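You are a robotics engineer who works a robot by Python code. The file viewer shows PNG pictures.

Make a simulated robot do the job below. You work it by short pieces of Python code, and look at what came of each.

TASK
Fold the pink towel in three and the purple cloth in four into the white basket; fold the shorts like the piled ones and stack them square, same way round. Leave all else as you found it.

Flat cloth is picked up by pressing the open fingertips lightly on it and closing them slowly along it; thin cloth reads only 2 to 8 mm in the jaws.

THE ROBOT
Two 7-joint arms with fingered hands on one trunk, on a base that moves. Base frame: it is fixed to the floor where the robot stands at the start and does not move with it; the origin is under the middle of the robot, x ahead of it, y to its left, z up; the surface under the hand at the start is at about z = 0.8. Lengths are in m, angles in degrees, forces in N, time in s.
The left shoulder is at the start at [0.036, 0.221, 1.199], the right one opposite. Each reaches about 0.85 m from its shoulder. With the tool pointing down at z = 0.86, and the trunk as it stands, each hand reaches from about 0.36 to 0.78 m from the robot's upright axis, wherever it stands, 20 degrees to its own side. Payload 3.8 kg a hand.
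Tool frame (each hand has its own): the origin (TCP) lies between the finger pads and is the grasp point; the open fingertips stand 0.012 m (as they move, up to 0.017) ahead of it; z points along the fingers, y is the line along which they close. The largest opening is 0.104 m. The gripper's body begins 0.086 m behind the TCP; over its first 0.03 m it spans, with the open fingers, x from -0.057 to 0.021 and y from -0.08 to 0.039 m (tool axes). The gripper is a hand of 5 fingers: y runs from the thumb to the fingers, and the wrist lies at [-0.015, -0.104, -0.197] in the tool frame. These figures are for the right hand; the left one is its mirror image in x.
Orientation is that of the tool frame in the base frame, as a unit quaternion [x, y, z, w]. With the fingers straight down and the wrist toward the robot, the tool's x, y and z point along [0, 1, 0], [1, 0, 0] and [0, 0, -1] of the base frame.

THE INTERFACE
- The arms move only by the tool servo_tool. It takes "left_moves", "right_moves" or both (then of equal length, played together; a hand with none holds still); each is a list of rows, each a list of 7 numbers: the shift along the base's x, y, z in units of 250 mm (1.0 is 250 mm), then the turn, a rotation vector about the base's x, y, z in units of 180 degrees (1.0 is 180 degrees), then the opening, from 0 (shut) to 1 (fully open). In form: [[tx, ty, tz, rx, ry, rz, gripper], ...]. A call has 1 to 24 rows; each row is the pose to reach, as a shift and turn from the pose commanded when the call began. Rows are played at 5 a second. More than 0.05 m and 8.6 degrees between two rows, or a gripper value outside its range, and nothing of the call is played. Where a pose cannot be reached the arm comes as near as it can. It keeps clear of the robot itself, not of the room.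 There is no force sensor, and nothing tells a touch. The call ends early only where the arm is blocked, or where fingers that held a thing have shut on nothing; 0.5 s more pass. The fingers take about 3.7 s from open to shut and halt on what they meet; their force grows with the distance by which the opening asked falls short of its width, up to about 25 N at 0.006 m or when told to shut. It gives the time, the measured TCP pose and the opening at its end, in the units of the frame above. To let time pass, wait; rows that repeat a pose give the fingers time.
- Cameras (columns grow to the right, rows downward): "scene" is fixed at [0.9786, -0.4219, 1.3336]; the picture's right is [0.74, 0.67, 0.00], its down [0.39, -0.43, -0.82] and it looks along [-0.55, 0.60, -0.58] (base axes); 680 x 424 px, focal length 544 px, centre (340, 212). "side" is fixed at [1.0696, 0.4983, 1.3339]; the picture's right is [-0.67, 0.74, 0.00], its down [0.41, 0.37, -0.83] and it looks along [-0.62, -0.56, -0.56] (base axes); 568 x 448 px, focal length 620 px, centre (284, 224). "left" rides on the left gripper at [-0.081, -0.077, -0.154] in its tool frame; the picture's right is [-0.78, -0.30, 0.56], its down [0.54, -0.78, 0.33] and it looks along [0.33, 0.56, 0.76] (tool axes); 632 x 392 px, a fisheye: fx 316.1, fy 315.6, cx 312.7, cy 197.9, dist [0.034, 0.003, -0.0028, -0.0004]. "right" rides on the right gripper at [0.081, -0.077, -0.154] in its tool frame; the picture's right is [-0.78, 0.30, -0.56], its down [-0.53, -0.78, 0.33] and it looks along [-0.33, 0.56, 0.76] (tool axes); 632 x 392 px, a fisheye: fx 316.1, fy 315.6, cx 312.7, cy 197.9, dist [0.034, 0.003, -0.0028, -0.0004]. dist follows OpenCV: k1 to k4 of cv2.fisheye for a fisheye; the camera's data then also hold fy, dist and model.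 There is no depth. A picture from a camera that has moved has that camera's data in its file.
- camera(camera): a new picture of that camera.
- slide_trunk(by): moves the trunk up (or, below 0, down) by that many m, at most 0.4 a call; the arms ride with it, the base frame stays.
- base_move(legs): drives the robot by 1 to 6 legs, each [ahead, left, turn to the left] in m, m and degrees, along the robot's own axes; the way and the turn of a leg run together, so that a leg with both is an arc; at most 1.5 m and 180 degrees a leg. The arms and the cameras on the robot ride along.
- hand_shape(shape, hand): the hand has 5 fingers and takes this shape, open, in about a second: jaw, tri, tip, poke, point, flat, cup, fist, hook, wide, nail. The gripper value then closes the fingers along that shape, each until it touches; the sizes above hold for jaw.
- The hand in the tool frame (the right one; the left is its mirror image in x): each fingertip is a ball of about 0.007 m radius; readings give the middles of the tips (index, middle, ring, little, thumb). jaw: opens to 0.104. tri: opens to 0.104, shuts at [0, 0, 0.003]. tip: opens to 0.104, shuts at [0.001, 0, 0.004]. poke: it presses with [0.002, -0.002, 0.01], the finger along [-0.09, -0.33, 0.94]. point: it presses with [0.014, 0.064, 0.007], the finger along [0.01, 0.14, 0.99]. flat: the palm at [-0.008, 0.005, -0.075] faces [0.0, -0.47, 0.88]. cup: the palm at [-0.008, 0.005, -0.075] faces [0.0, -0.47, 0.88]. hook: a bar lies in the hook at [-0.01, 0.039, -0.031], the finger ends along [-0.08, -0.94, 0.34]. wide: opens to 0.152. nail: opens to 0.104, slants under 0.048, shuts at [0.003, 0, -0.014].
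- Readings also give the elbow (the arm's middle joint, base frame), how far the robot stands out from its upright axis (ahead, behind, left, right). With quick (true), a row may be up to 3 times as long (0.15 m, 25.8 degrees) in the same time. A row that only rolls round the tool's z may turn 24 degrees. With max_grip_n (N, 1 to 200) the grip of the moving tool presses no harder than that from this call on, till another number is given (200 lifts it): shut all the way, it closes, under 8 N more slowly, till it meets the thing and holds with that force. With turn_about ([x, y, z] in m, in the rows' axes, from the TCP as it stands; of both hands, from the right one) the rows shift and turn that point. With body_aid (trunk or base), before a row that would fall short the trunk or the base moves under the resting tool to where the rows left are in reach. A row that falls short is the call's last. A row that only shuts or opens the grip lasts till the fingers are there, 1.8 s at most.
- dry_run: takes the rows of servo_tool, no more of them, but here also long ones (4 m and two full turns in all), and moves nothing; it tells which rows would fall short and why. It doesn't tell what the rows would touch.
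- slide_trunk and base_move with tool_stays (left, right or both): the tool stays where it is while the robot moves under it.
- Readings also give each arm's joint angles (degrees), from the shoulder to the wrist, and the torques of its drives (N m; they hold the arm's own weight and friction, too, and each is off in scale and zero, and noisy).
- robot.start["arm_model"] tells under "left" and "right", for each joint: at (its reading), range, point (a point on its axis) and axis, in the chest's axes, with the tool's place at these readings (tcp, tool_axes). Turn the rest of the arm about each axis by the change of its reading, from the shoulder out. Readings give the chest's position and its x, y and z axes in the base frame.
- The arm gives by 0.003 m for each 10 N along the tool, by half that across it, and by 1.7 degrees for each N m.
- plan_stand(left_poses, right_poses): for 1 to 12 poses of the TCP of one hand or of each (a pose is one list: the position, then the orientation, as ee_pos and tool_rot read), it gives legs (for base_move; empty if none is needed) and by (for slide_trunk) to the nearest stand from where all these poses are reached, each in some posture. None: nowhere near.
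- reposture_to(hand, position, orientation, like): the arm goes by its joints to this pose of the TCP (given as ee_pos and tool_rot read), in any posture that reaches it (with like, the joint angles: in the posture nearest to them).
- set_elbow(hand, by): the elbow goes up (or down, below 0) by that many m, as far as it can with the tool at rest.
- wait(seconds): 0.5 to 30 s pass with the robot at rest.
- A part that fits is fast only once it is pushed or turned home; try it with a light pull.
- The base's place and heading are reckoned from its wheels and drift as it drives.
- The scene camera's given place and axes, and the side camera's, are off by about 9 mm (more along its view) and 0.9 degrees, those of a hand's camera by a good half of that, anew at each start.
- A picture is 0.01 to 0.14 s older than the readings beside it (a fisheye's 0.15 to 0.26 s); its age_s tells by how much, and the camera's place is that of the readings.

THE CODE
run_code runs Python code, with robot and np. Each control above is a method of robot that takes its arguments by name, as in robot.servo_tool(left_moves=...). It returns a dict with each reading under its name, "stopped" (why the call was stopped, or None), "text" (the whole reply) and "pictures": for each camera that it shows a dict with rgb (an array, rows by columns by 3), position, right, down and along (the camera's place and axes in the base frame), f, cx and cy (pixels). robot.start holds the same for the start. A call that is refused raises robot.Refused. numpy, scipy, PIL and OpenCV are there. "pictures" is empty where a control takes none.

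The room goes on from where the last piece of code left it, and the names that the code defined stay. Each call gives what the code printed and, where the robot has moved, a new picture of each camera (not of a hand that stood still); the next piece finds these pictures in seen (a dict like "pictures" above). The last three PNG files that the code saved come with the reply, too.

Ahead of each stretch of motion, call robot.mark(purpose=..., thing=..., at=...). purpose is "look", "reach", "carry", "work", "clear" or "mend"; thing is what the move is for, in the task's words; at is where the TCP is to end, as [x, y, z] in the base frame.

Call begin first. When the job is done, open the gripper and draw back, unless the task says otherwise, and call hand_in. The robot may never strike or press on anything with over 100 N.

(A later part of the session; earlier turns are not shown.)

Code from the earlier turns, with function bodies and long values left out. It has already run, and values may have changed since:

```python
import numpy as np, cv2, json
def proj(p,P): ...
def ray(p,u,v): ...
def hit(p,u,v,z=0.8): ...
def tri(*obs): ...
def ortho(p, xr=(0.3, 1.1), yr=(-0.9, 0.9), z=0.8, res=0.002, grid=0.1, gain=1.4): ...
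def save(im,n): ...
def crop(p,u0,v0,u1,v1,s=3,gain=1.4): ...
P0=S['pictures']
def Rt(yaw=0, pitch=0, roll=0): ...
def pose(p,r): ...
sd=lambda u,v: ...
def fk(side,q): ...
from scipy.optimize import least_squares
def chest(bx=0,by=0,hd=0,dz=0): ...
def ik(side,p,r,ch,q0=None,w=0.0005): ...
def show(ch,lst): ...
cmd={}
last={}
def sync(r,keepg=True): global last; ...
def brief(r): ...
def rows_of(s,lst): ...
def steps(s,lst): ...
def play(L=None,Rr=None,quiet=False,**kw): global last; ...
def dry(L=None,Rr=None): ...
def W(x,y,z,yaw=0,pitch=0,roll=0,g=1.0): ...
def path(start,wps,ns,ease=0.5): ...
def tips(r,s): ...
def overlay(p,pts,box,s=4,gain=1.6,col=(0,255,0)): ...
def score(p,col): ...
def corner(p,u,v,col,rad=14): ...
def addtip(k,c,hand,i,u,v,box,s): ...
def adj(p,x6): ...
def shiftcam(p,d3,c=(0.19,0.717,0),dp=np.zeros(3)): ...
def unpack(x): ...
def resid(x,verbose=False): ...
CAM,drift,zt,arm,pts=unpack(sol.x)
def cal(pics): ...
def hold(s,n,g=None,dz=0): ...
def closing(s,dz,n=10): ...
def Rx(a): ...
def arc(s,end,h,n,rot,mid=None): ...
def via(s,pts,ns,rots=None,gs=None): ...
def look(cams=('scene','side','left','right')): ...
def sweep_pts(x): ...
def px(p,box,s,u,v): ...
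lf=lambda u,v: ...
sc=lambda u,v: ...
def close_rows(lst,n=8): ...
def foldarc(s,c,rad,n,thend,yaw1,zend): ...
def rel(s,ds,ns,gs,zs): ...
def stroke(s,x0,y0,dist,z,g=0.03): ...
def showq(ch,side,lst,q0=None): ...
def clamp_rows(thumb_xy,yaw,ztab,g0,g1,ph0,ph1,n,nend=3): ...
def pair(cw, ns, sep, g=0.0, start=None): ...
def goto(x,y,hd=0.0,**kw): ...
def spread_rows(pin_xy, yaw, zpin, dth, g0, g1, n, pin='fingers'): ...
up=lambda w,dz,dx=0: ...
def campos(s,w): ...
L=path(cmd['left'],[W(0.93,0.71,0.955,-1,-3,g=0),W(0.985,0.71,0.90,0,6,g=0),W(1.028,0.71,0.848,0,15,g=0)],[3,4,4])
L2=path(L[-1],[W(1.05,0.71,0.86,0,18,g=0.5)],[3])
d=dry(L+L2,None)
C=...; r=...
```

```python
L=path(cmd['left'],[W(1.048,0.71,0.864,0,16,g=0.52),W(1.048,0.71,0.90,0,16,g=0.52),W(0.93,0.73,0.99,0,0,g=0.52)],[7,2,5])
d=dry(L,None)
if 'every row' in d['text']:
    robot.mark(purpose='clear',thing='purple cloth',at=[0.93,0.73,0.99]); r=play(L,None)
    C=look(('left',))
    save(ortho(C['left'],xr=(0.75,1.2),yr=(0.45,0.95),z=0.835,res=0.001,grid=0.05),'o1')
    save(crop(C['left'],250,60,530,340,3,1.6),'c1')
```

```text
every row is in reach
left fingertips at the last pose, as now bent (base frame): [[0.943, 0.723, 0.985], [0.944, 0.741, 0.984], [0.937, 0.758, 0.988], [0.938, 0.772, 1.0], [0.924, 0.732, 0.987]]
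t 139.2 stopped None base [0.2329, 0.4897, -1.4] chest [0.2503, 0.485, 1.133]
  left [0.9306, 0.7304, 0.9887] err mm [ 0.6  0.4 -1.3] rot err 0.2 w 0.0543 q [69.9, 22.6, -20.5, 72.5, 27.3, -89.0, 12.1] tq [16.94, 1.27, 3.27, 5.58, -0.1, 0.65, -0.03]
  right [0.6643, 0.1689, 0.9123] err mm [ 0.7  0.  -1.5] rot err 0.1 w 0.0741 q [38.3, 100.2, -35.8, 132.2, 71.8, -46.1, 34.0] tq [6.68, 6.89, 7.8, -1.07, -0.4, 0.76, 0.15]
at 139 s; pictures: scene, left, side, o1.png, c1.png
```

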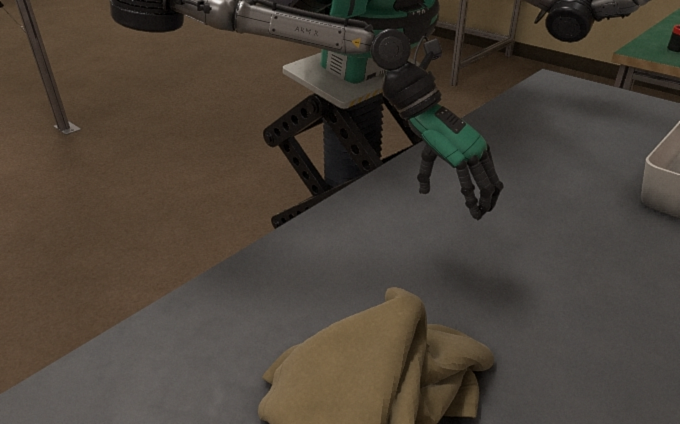

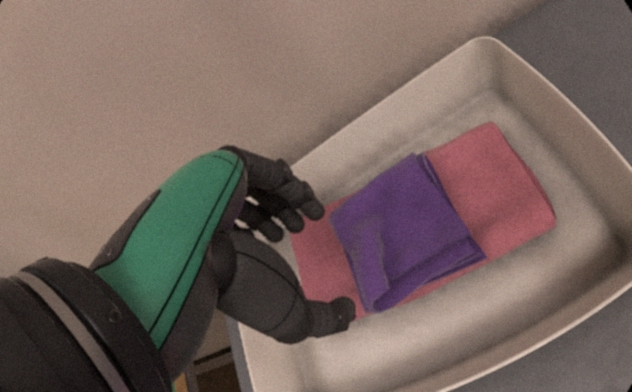

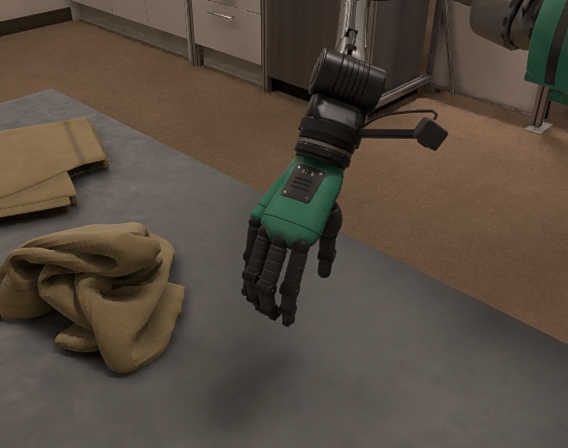

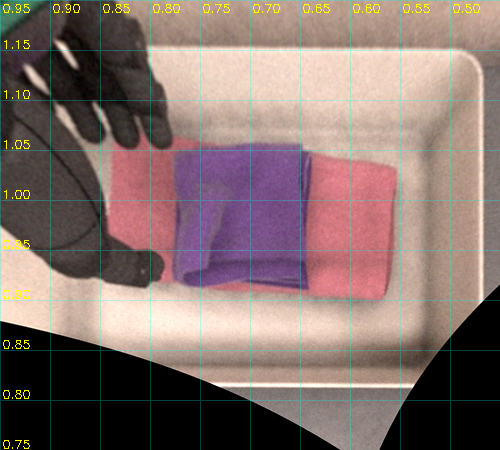

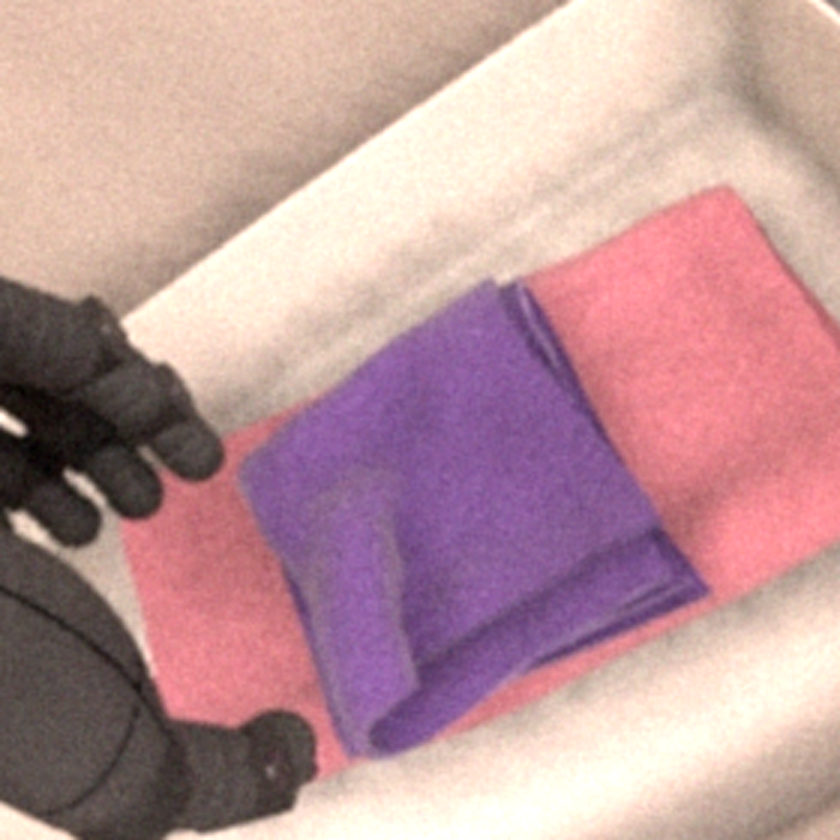

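```python
L=path(cmd['left'],[W(0.96,0.748,0.90,0,0,g=0.42),W(0.962,0.752,0.848,0,0,g=0.42),W(0.958,0.75,0.90,0,0,g=0.45),W(0.92,0.73,0.99,0,0,g=0.52)],[4,4,3,3])
d=dry(L,None)
if 'every row' in d['text']:
    robot.mark(purpose='work',thing='purple cloth',at=[0.962,0.752,0.848]); r=play(L[:8],None); 
    robot.mark(purpose='clear',thing='purple cloth',at=[0.92,0.73,0.99]); r=play(L[8:],None)
    C=look(('left',))
    save(ortho(C['left'],xr=(0.75,1.2),yr=(0.45,0.95),z=0.835,res=0.001,grid=0.05),'o1')
    save(crop(C['left'],250,60,530,340,3,1.6),'c1')
```

```text
every row is in reach
left fingertips at the last pose, as now bent (base frame): [[0.955, 0.724, 0.985], [0.955, 0.741, 0.985], [0.956, 0.758, 0.989], [0.958, 0.773, 1.001], [0.886, 0.73, 0.986]]
t 141.2 stopped None base [0.2329, 0.4897, -1.4] chest [0.2503, 0.4848, 1.133]
  left [0.9627, 0.7519, 0.8468] err mm [ 0.7 -0.1 -1.2] rot err 0.3 w 0.0441 q [62.6, 20.5, -20.9, 57.2, 25.9, -68.4, 6.9] tq [16.33, 1.69, 2.67, 6.27, -0.09, 0.65, 0.0]
  right [0.6643, 0.1687, 0.9123] err mm [ 0.7 -0.2 -1.5] rot err 0.2 w 0.0741 q [38.3, 100.2, -35.7, 132.3, 71.8, -46.1, 34.1] tq [6.71, 7.47, 8.18, -0.79, -0.33, 0.77, 0.08]
t 142.9 stopped None base [0.2329, 0.4897, -1.4] chest [0.2505, 0.4848, 1.1329]
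  left [0.9205, 0.73, 0.9885] err mm [ 0.5  0.  -1.5] rot err 0.2 w 0.0528 q [67.8, 22.9, -19.1, 76.1, 26.9, -90.7, 12.6] tq [16.91, 1.2, 3.61, 5.37, -0.11, 0.67, -0.01]
  right [0.6645, 0.1688, 0.912] err mm [ 0.9 -0.1 -1.8] rot err 0.1 w 0.0741 q [38.3, 100.2, -35.8, 132.2, 71.8, -46.1, 34.1] tq [7.02, 7.67, 8.3, -0.53, -0.28, 0.84, 0.08]
at 143 s; pictures: scene, left, side, o1.png, c1.png
```

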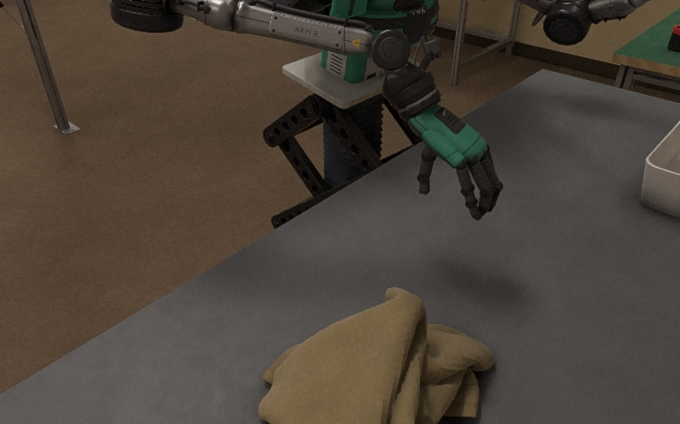

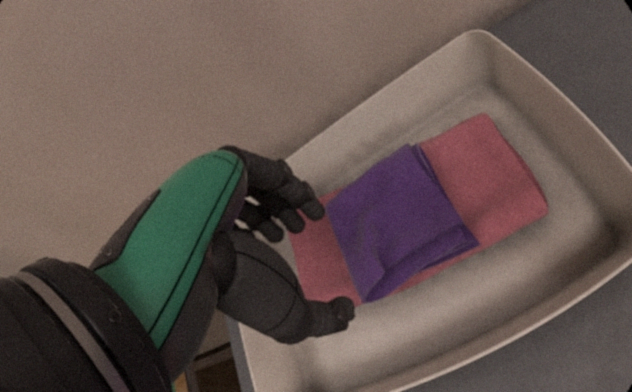

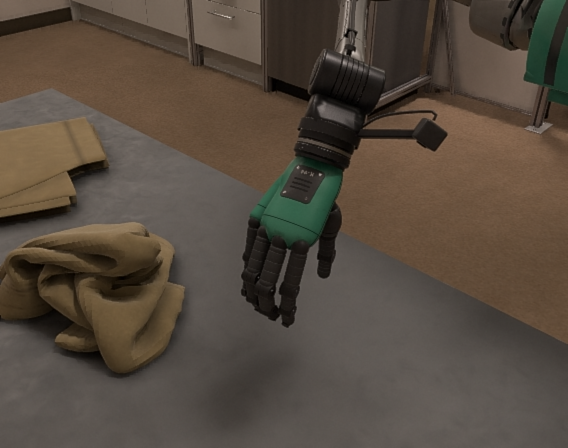

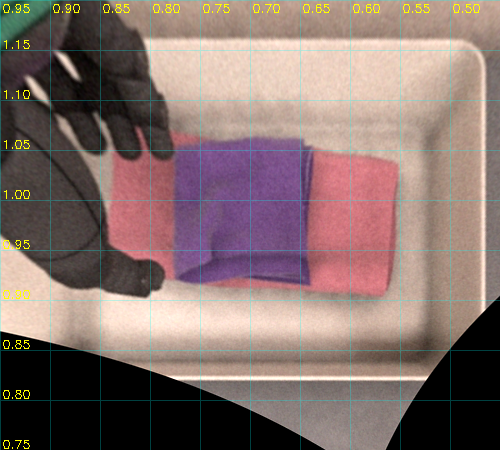

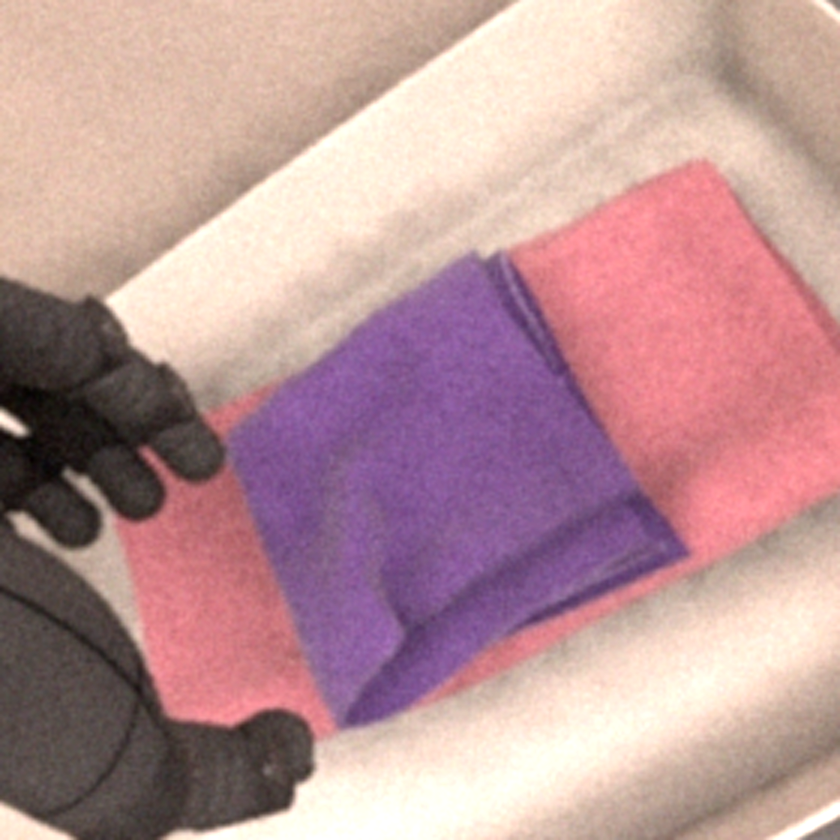

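```python
robot.mark(purpose='reach',thing='shorts',at=[0.72,-0.1,0.9])
r=robot.slide_trunk(by=0.11); sync(r); brief(r)
r=goto(0.13,-0.12,0)
C=look(); P3=C
save(np.hstack([ortho(C[c],xr=(0.4,1.15),yr=(-0.85,0.15),z=0.82,res=0.00125,grid=0.1) for c in ('right',)]),'o1')
```

```text
t 144.9 stopped None base [0.2329, 0.4897, -1.4] chest [0.2188, 0.4856, 1.2459]
  left [0.921, 0.7296, 1.097] err mm [0. 0. 0.] rot err 0.0 w 0.0528 q [65.3, 17.1, -15.9, 64.6, 21.5, -86.1, 7.6] tq [17.57, 1.45, 2.69, 6.36, -0.04, 0.72, -0.03]
  right [0.6644, 0.1686, 1.0209] err mm [0. 0. 0.] rot err 0.0 w 0.0741 q [24.8, 89.4, -26.4, 125.9, 68.6, -53.0, 30.6] tq [8.87, 8.42, 9.17, 0.1, -0.17, 0.75, 0.11]
t 149.7 stopped None base [0.1338, -0.1383, -0.1] chest [0.1205, -0.1383, 1.2457]
  left [0.8168, 0.1225, 1.0987] err mm [0. 0. 0.] rot err 0.0 w 0.0528 q [65.5, 17.1, -15.9, 64.4, 21.6, -86.3, 7.6] tq [17.38, 1.4, 2.57, 6.33, -0.14, 0.74, 0.05]
  right [0.574, -0.4442, 1.0219] err mm [0. 0. 0.] rot err 0.0 w 0.0741 q [24.9, 89.3, -26.3, 125.9, 68.6, -53.2, 30.6] tq [8.08, 8.16, 8.7, -0.3, -0.25, 0.92, 0.09]
at 150 s; pictures: scene, right, left, side, o1.png
```

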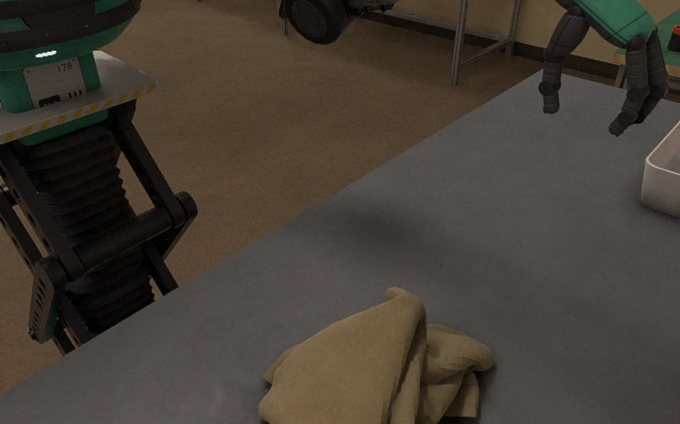

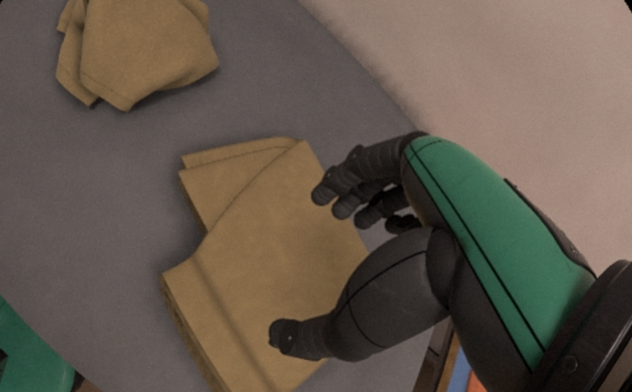

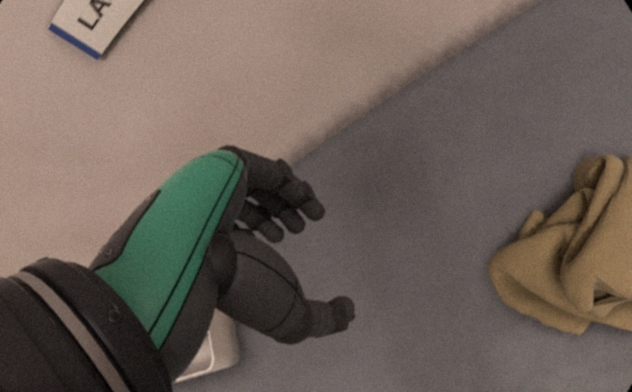

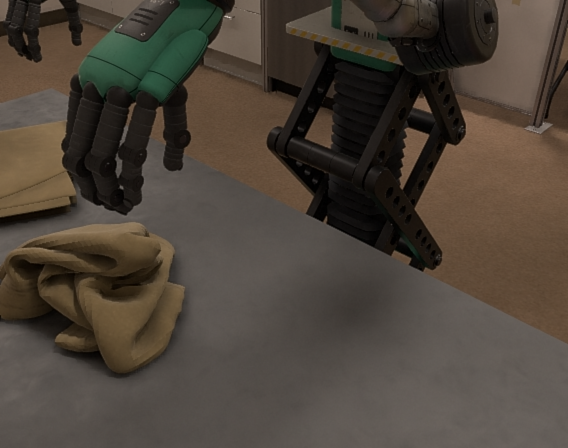

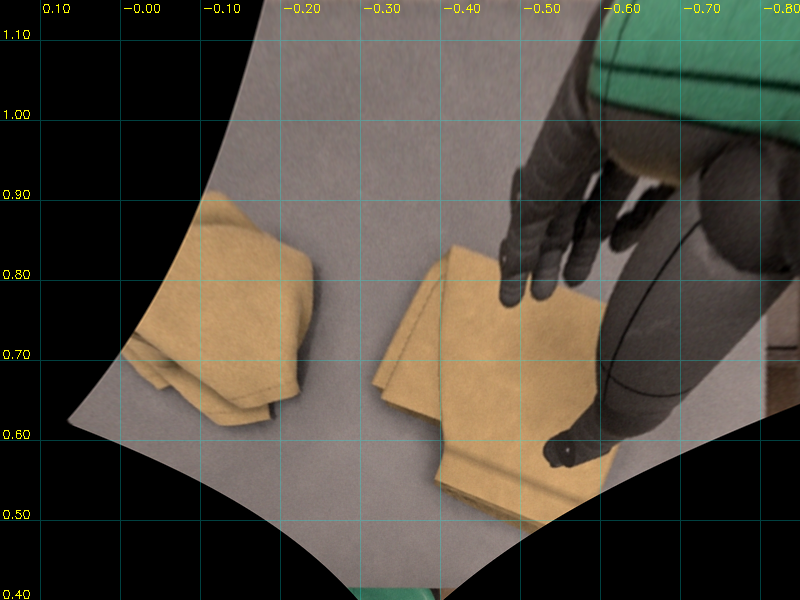

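```python
def avg(c,n=8):
    ps=[robot.camera(camera=c)['pictures'][c] for _ in range(n)]
    p=dict(ps[-1]); p['rgb']=np.mean([q['rgb'].astype(float) for q in ps],0).round().astype(np.uint8); return cal({c:p})[c]
def enh(p,u0,v0,u1,v1,s=4):
    im=cv2.resize(p['rgb'][v0:v1,u0:u1].astype(np.float32),None,fx=s,fy=s,interpolation=cv2.INTER_CUBIC)
    bl=cv2.GaussianBlur(im,(0,0),s*2.5); im=im+0.9*(im-bl)
    hi=np.percentile(im,99.5); return np.clip(im*245/hi,0,255).astype(np.uint8)
A={c:avg(c) for c in ('right','left','scene','side')}; P3=A
print(np.std(robot.camera(camera='right')['pictures']['right']['rgb'].astype(float)-A['right']['rgb']))
save(enh(A['right'],140,110,400,392,4),'c1')
save(np.hstack([enh(A['right'],40,0,240,130,4)[:520],enh(A['left'],480,140,632,350,4)[:520]]),'c2')
save(enh(A['left'],470,140,632,350,5),'c3')
```

```text
1.97164395165698
at 150 s; pictures: c1.png, c2.png, c3.png
```

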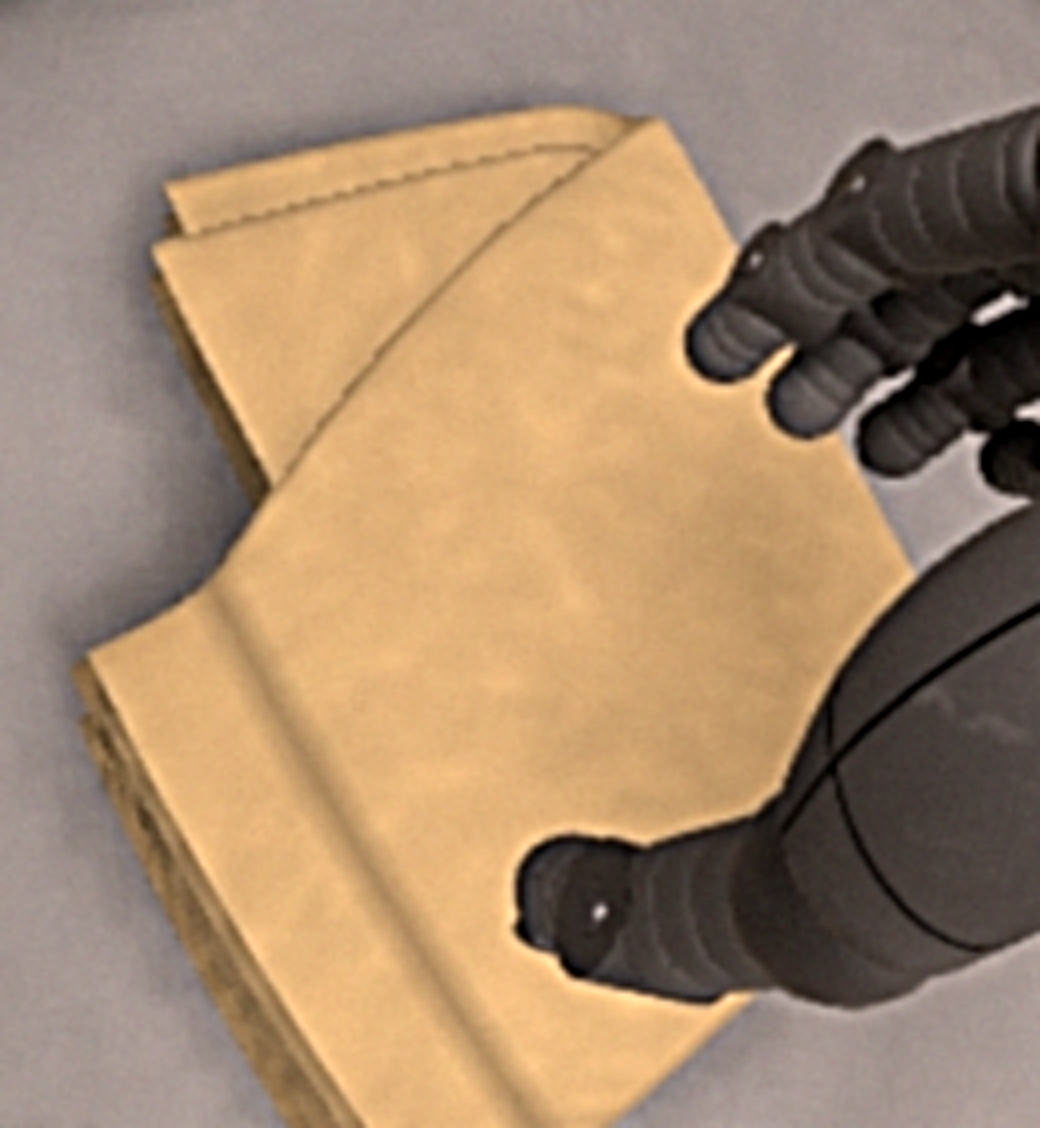

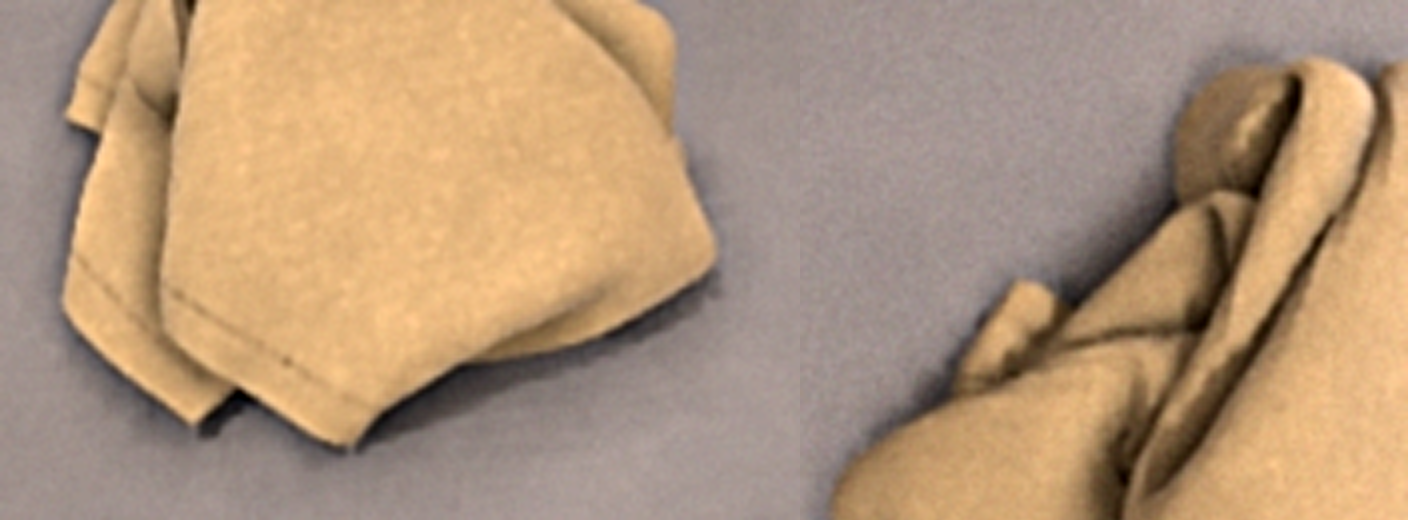

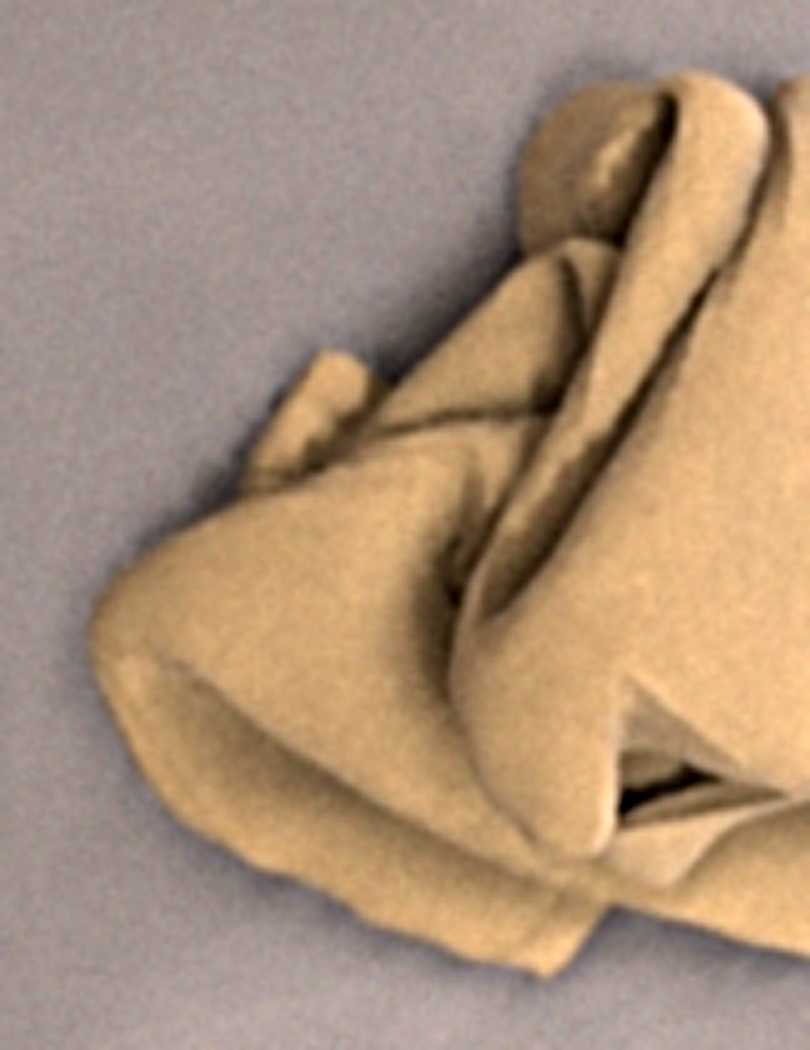

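```python
Rr=path(cmd['right'],[W(0.56,-0.70,1.03,25,-12,g=0.74)],[9])
L=path(cmd['left'],[W(0.76,0.08,1.0,0,-10,g=0.6)],[9])
d=dry(L,Rr)
if 'every row' in d['text']:
    robot.mark(purpose='look',thing='piled shorts',at=[0.56,-0.70,1.03]); r=play(L,Rr)
    A={c:avg(c) for c in ('right','left','scene','side')}; P4=A
    save(ortho(A['right'],xr=(0.4,0.95),yr=(-0.8,-0.25),z=0.825,res=0.0006,grid=0.05),'o1')
    save(ortho(A['left'],xr=(0.55,1.0),yr=(-0.3,0.15),z=0.84,res=0.0006,grid=0.05),'o2')
```

```text
every row is in reach
left fingertips at the last pose, as now bent (base frame): [[0.793, 0.074, 0.99], [0.793, 0.091, 0.99], [0.794, 0.108, 0.994], [0.798, 0.124, 1.007], [0.725, 0.081, 1.003]]
right fingertips at the last pose, as now bent (base frame): [[0.596, -0.676, 1.017], [0.603, -0.691, 1.017], [0.61, -0.706, 1.021], [0.62, -0.719, 1.034], [0.52, -0.718, 1.037]]
t 152.0 stopped None base [0.1338, -0.1381, -0.1] chest [0.121, -0.1375, 1.2457]
  left [0.76, 0.0806, 0.9996] err mm [ 0.   0.6 -0.4] rot err 0.1 w 0.0619 q [52.7, 15.7, -18.1, 73.7, 20.9, -91.7, 12.2] tq [16.55, 0.66, 2.41, 6.17, -0.24, 0.68, 0.04]
  right [0.5602, -0.6988, 1.0307] err mm [0.2 1.2 0.7] rot err 0.4 w 0.0783 q [29.9, 88.6, -25.3, 78.7, 103.9, -71.2, -37.9] tq [8.87, 11.26, 9.08, 0.0, 0.37, 0.59, 0.09]
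at 152 s; pictures: scene, right, left, side, o1.png, o2.png
```

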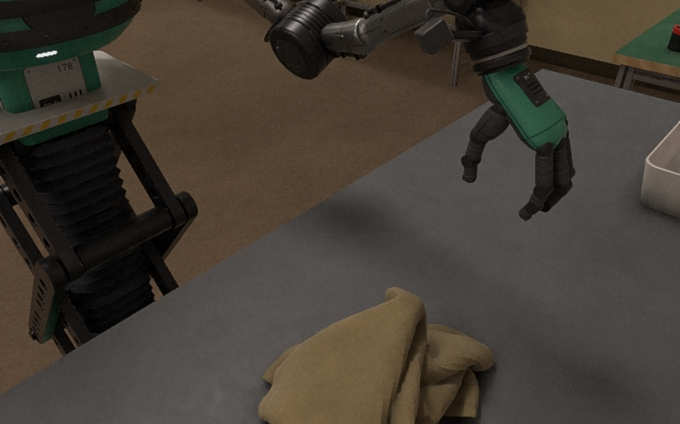

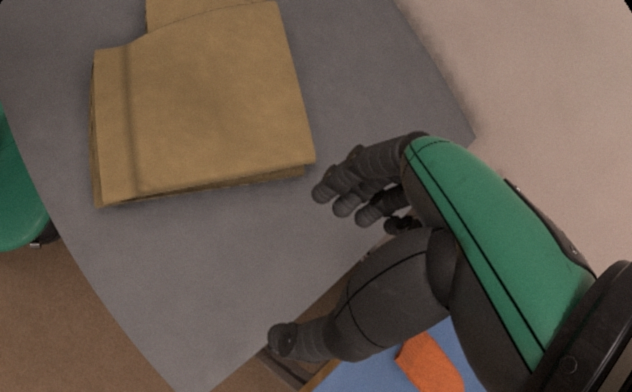

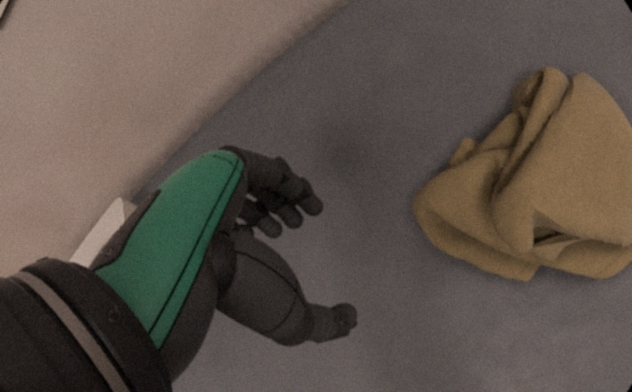

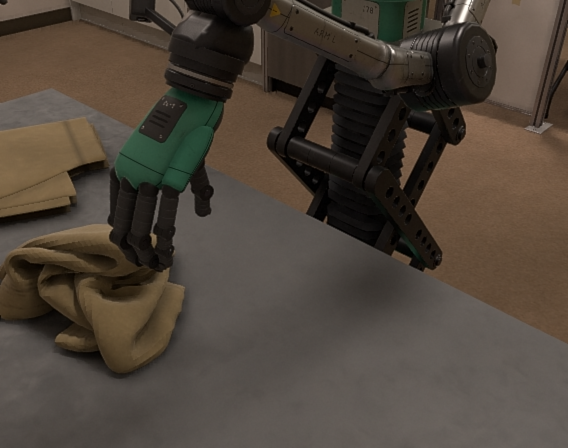

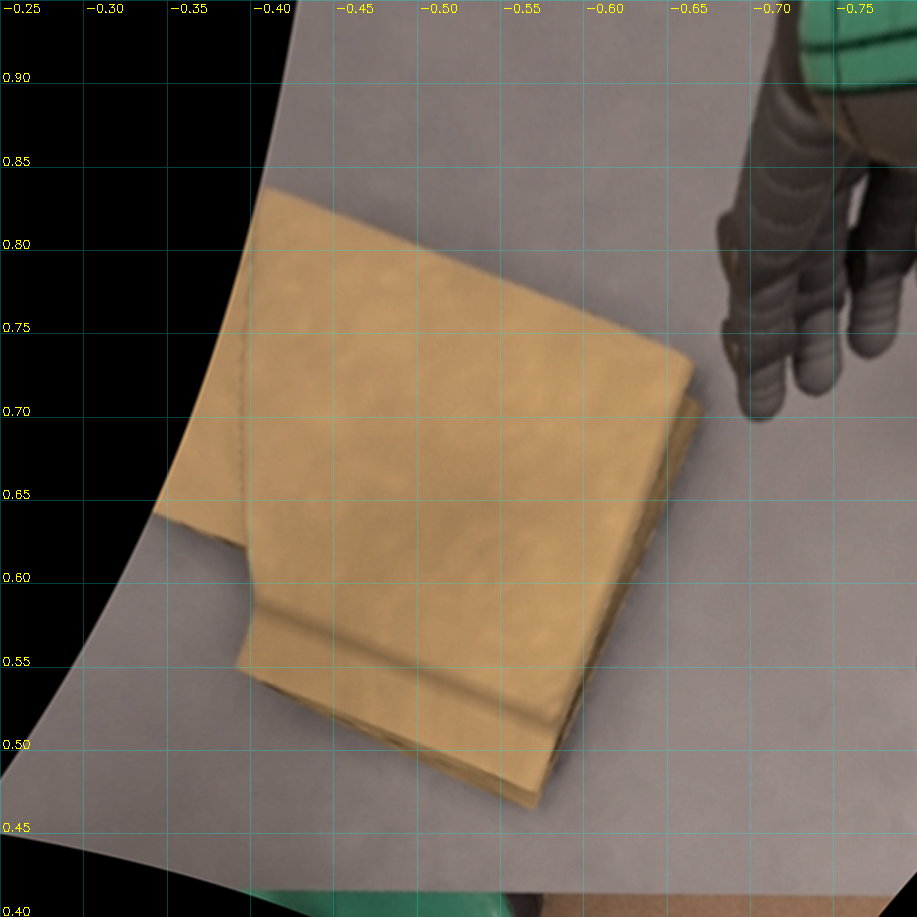

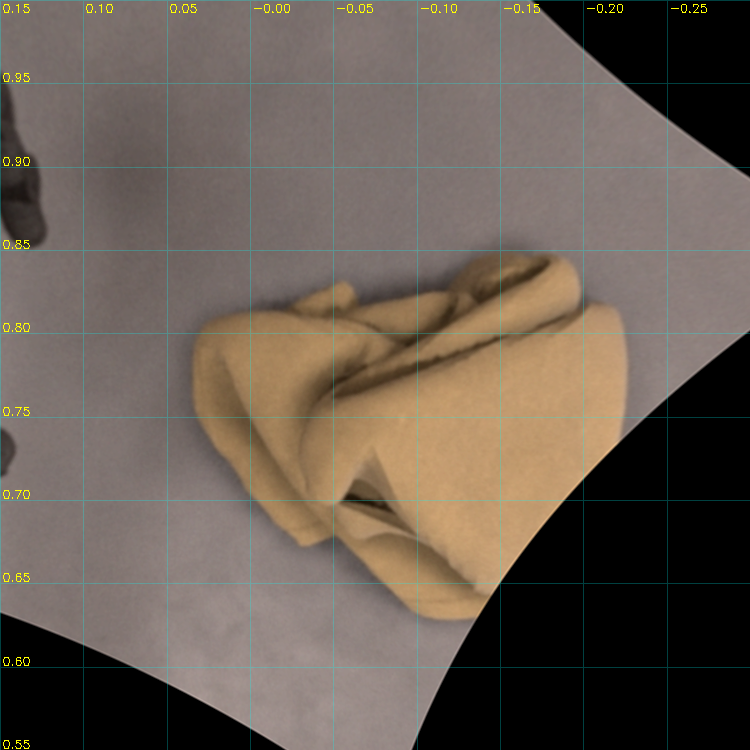

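```python
save(enh(P4['right'],70,0,340,230,4),'c1')
save(enh(P0['side'],0,100,125,230,8),'c2')
save(enh(P4['left'],400,50,632,300,4),'c3')
```

```text
at 152 s; pictures: c1.png, c2.png, c3.png
```

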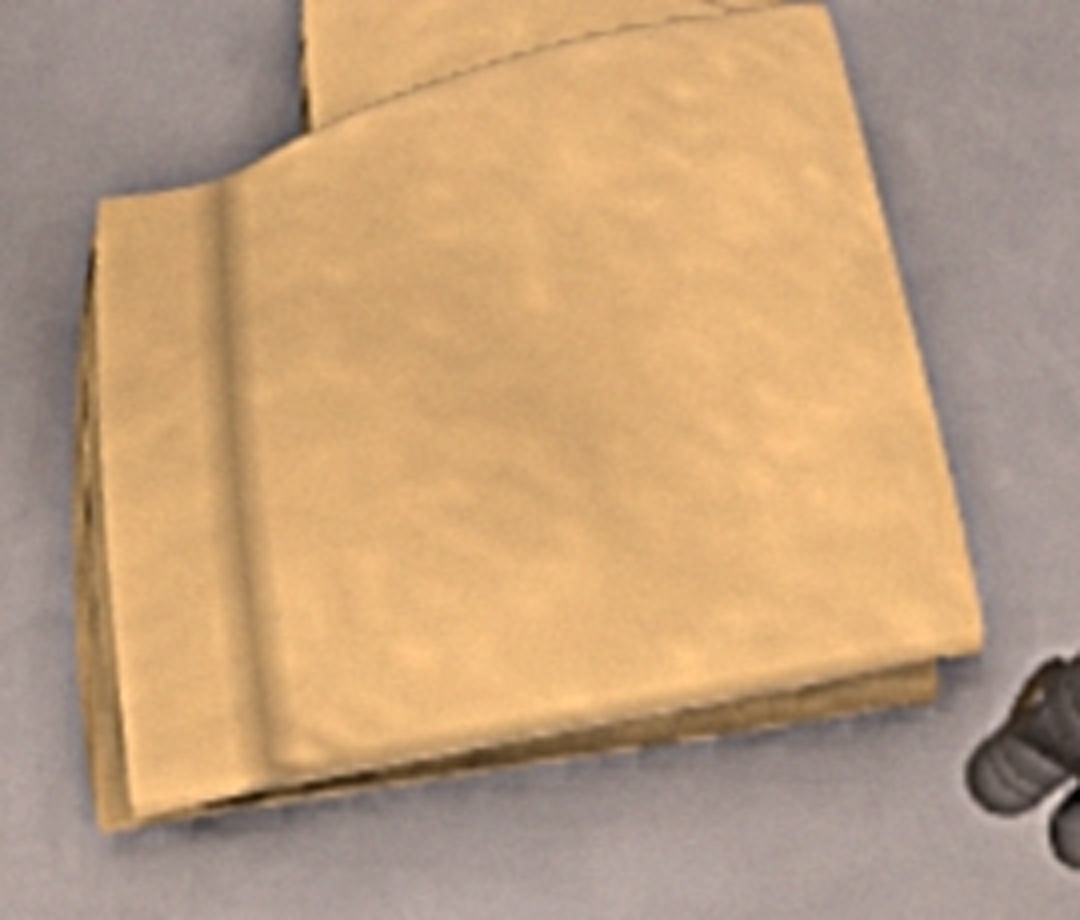

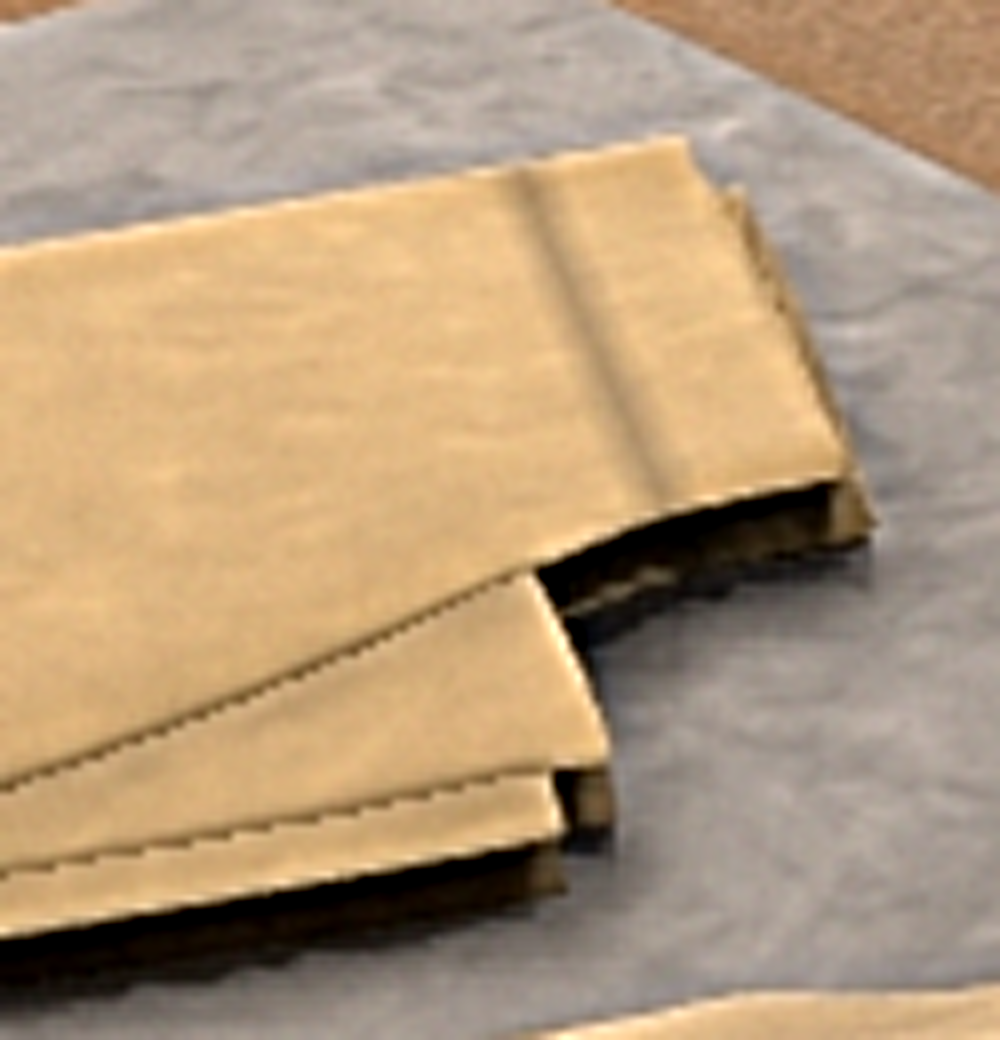

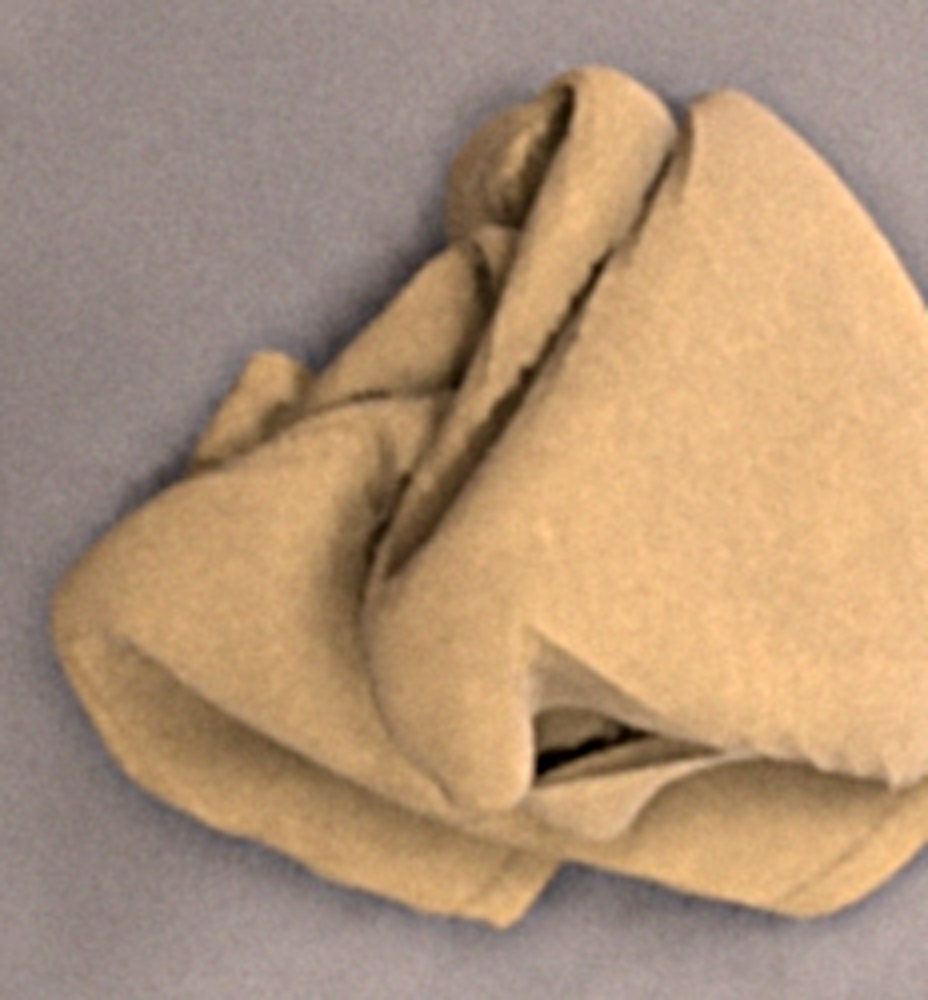

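```python
r4=last
a=overlay(P4['scene'],tips(r4,'left'),(450,130,590,230),6,2); b=overlay(P4['side'],tips(r4,'left'),(90,180,230,280),6,2)
save(np.hstack([a,b]),'c1')
t3=lambda u,v:px(P3['right'],(140,110),4,u,v); t4=lambda u,v:px(P4['right'],(70,0),4,u,v); ts=lambda u,v:px(P4['side'],(0,100),8,u,v)
print('waist L',tri(t3(90,655),t4(100,198)),tri(t3(90,655),t4(100,198),ts(840,475)))
print('far L',tri(t3(665,120),t4(828,5)))
print('waist R',tri(t4(135,812),ts(688,137)))
print('hem1',tri(t3(153,247),ts(608,762)),'hem2',tri(t3(166,184),ts(565,835)))
print('far R',hit(*t4(982,640),0.83))
```

```text
waist L (array([ 0.5497, -0.3929,  0.8294]), array([0.0004, 0.0004])) (array([ 0.5518, -0.3918,  0.8239]), array([0.0013, 0.0028, 0.0027]))
far L (array([ 0.8295, -0.4153,  0.8354]), array([0.0001, 0.0001]))
waist R (array([ 0.4762, -0.571 ,  0.8248]), array([0.0009, 0.0009]))
hem1 (array([ 0.6541, -0.3259,  0.8199]), array([0.0007, 0.0007])) hem2 (array([ 0.6734, -0.3129,  0.8169]), array([0., 0.]))
far R [ 0.7305 -0.6632  0.83  ]
at 152 s; pictures: c1.png
```

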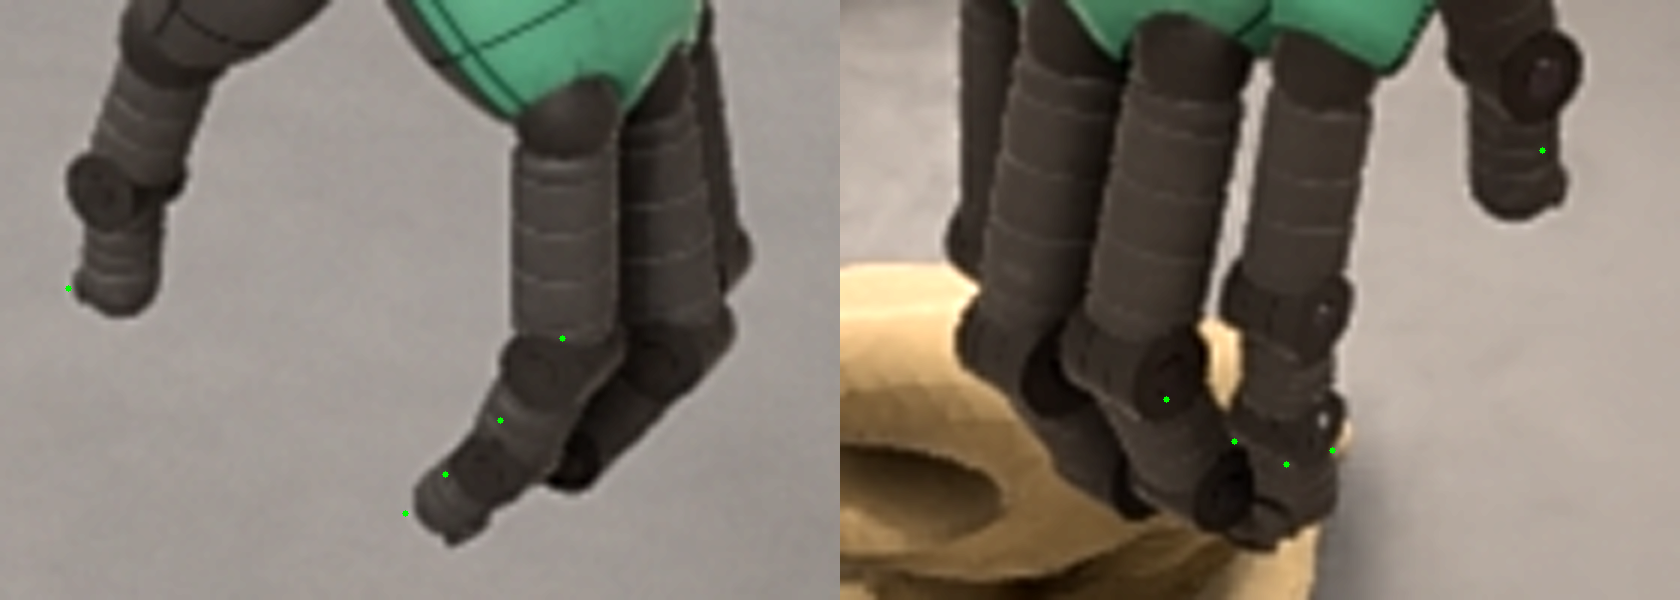

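```python
RAWF={c:adj(P0[c],CAM[c]) for c in ('scene','side')}
def fixedcam(c,d,cen):
    q=shiftcam(RAWF[c],[-d[0],-d[1],0]); return shiftcam(q,[0,0,-d[2]],c=cen)
def fitdrift(tipobs,matches,cen,d0=(0,0,0)):
    # tipobs: (cam,X told,uv); matches: list of [(cam name or picture,u,v),...]
    def f(d):
        F={c:fixedcam(c,d,cen) for c in RAWF}; out=[]
        for c,X,uv in tipobs: out+=list((proj(F[c],X)[0]-uv)/2.0)
        for m in matches:
            ob=[(F[o[0]] if isinstance(o[0],str) else o[0],o[1],o[2]) for o in m]; X,_=tri(*ob)
            for p,u,v in ob: out+=list((proj(p,X)[0]-[u,v])/1.5)
        return np.r_[out,(d-np.array(d0))/[0.03,0.03,0.02]]
    s=least_squares(f,np.array(d0,float),loss='soft_l1',x_scale=0.01); print('drift',s.x,'res',s.fun.round(1)); return s.x
T=tips(r4,'left'); uvb=lambda b,s,u,v:np.array([b[0]+u/s-.5,b[1]+v/s-.5])
tobs=[('scene',T[4],uvb((450,130),6,118,280)),('scene',T[0],uvb((450,130),6,450,500)),('side',T[4],uvb((90,180),6,675,180)),('side',T[3],uvb((90,180),6,455,490))]
S_=lambda u,v:('side',)+tuple(uvb((0,100),8,u,v))
mt=[[t3(90,655),t4(100,198),S_(840,475)],[t4(135,812),S_(688,137)],[t3(153,247),S_(608,762)],[t3(166,184),S_(565,835)],
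    [px(P4['left'],(400,50),4,507,925),('side',)+tuple(uvb((0,70),4,740,870))],[px(P4['left'],(400,50),4,252,352),('side',)+tuple(uvb((0,70),4,222,1075))]]
cen=np.array([0.134,-0.138,0]); dnew=fitdrift(tobs,mt,cen); DR={'d':dnew,'c':cen}
P4={c:(dict(fixedcam(c,dnew,cen),rgb=P4[c]['rgb']) if c in RAWF else P4[c]) for c in P4}
P0c={c:dict(fixedcam(c,dnew,cen),rgb=P0[c]['rgb']) for c in RAWF}
print('waist L',tri(t3(90,655),t4(100,198),ts(840,475)))
print('waist R',tri(t4(135,812),ts(688,137)))
print('hem1',tri(t3(153,247),ts(608,762)),'hem2',tri(t3(166,184),ts(565,835)))
print('far L',hit(*t3(665,120),0.83),hit(*t4(828,5),0.83))
save(enh(P0['side'],0,200,200,390,6),'c1'); save(enh(P0['scene'],245,275,510,424,5),'c2'); save(enh(P0['right'],180,95,370,305,5),'c3')
```

```text
drift [ 0.013   0.0034 -0.0037] res [ 0.   1.4  0.7  2.1  0.3 -0.1  0.2 -0.3 -0.4 -0.3  0.7  0.3  0.3 -0.3  0.1 -0.   0.1  0.  -0.2  0.  -0.2 -0.  -0.6  0.1 -0.5 -0.1  0.  -0.1  0.1 -0.   0.
 -1.   1.   0.2  0.4  0.1 -0.2]
waist L (array([ 0.5507, -0.3922,  0.8264]), array([0.0008, 0.0015, 0.0011]))
waist R (array([ 0.4757, -0.5712,  0.8274]), array([0.0002, 0.0002]))
hem1 (array([ 0.6515, -0.3259,  0.8232]), array([0.0004, 0.0004])) hem2 (array([ 0.6705, -0.313 ,  0.8202]), array([0.0011, 0.0011]))
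far L [ 0.8349 -0.4158  0.83  ] [ 0.8348 -0.4117  0.83  ]
at 152 s; pictures: c1.png, c2.png, c3.png
```

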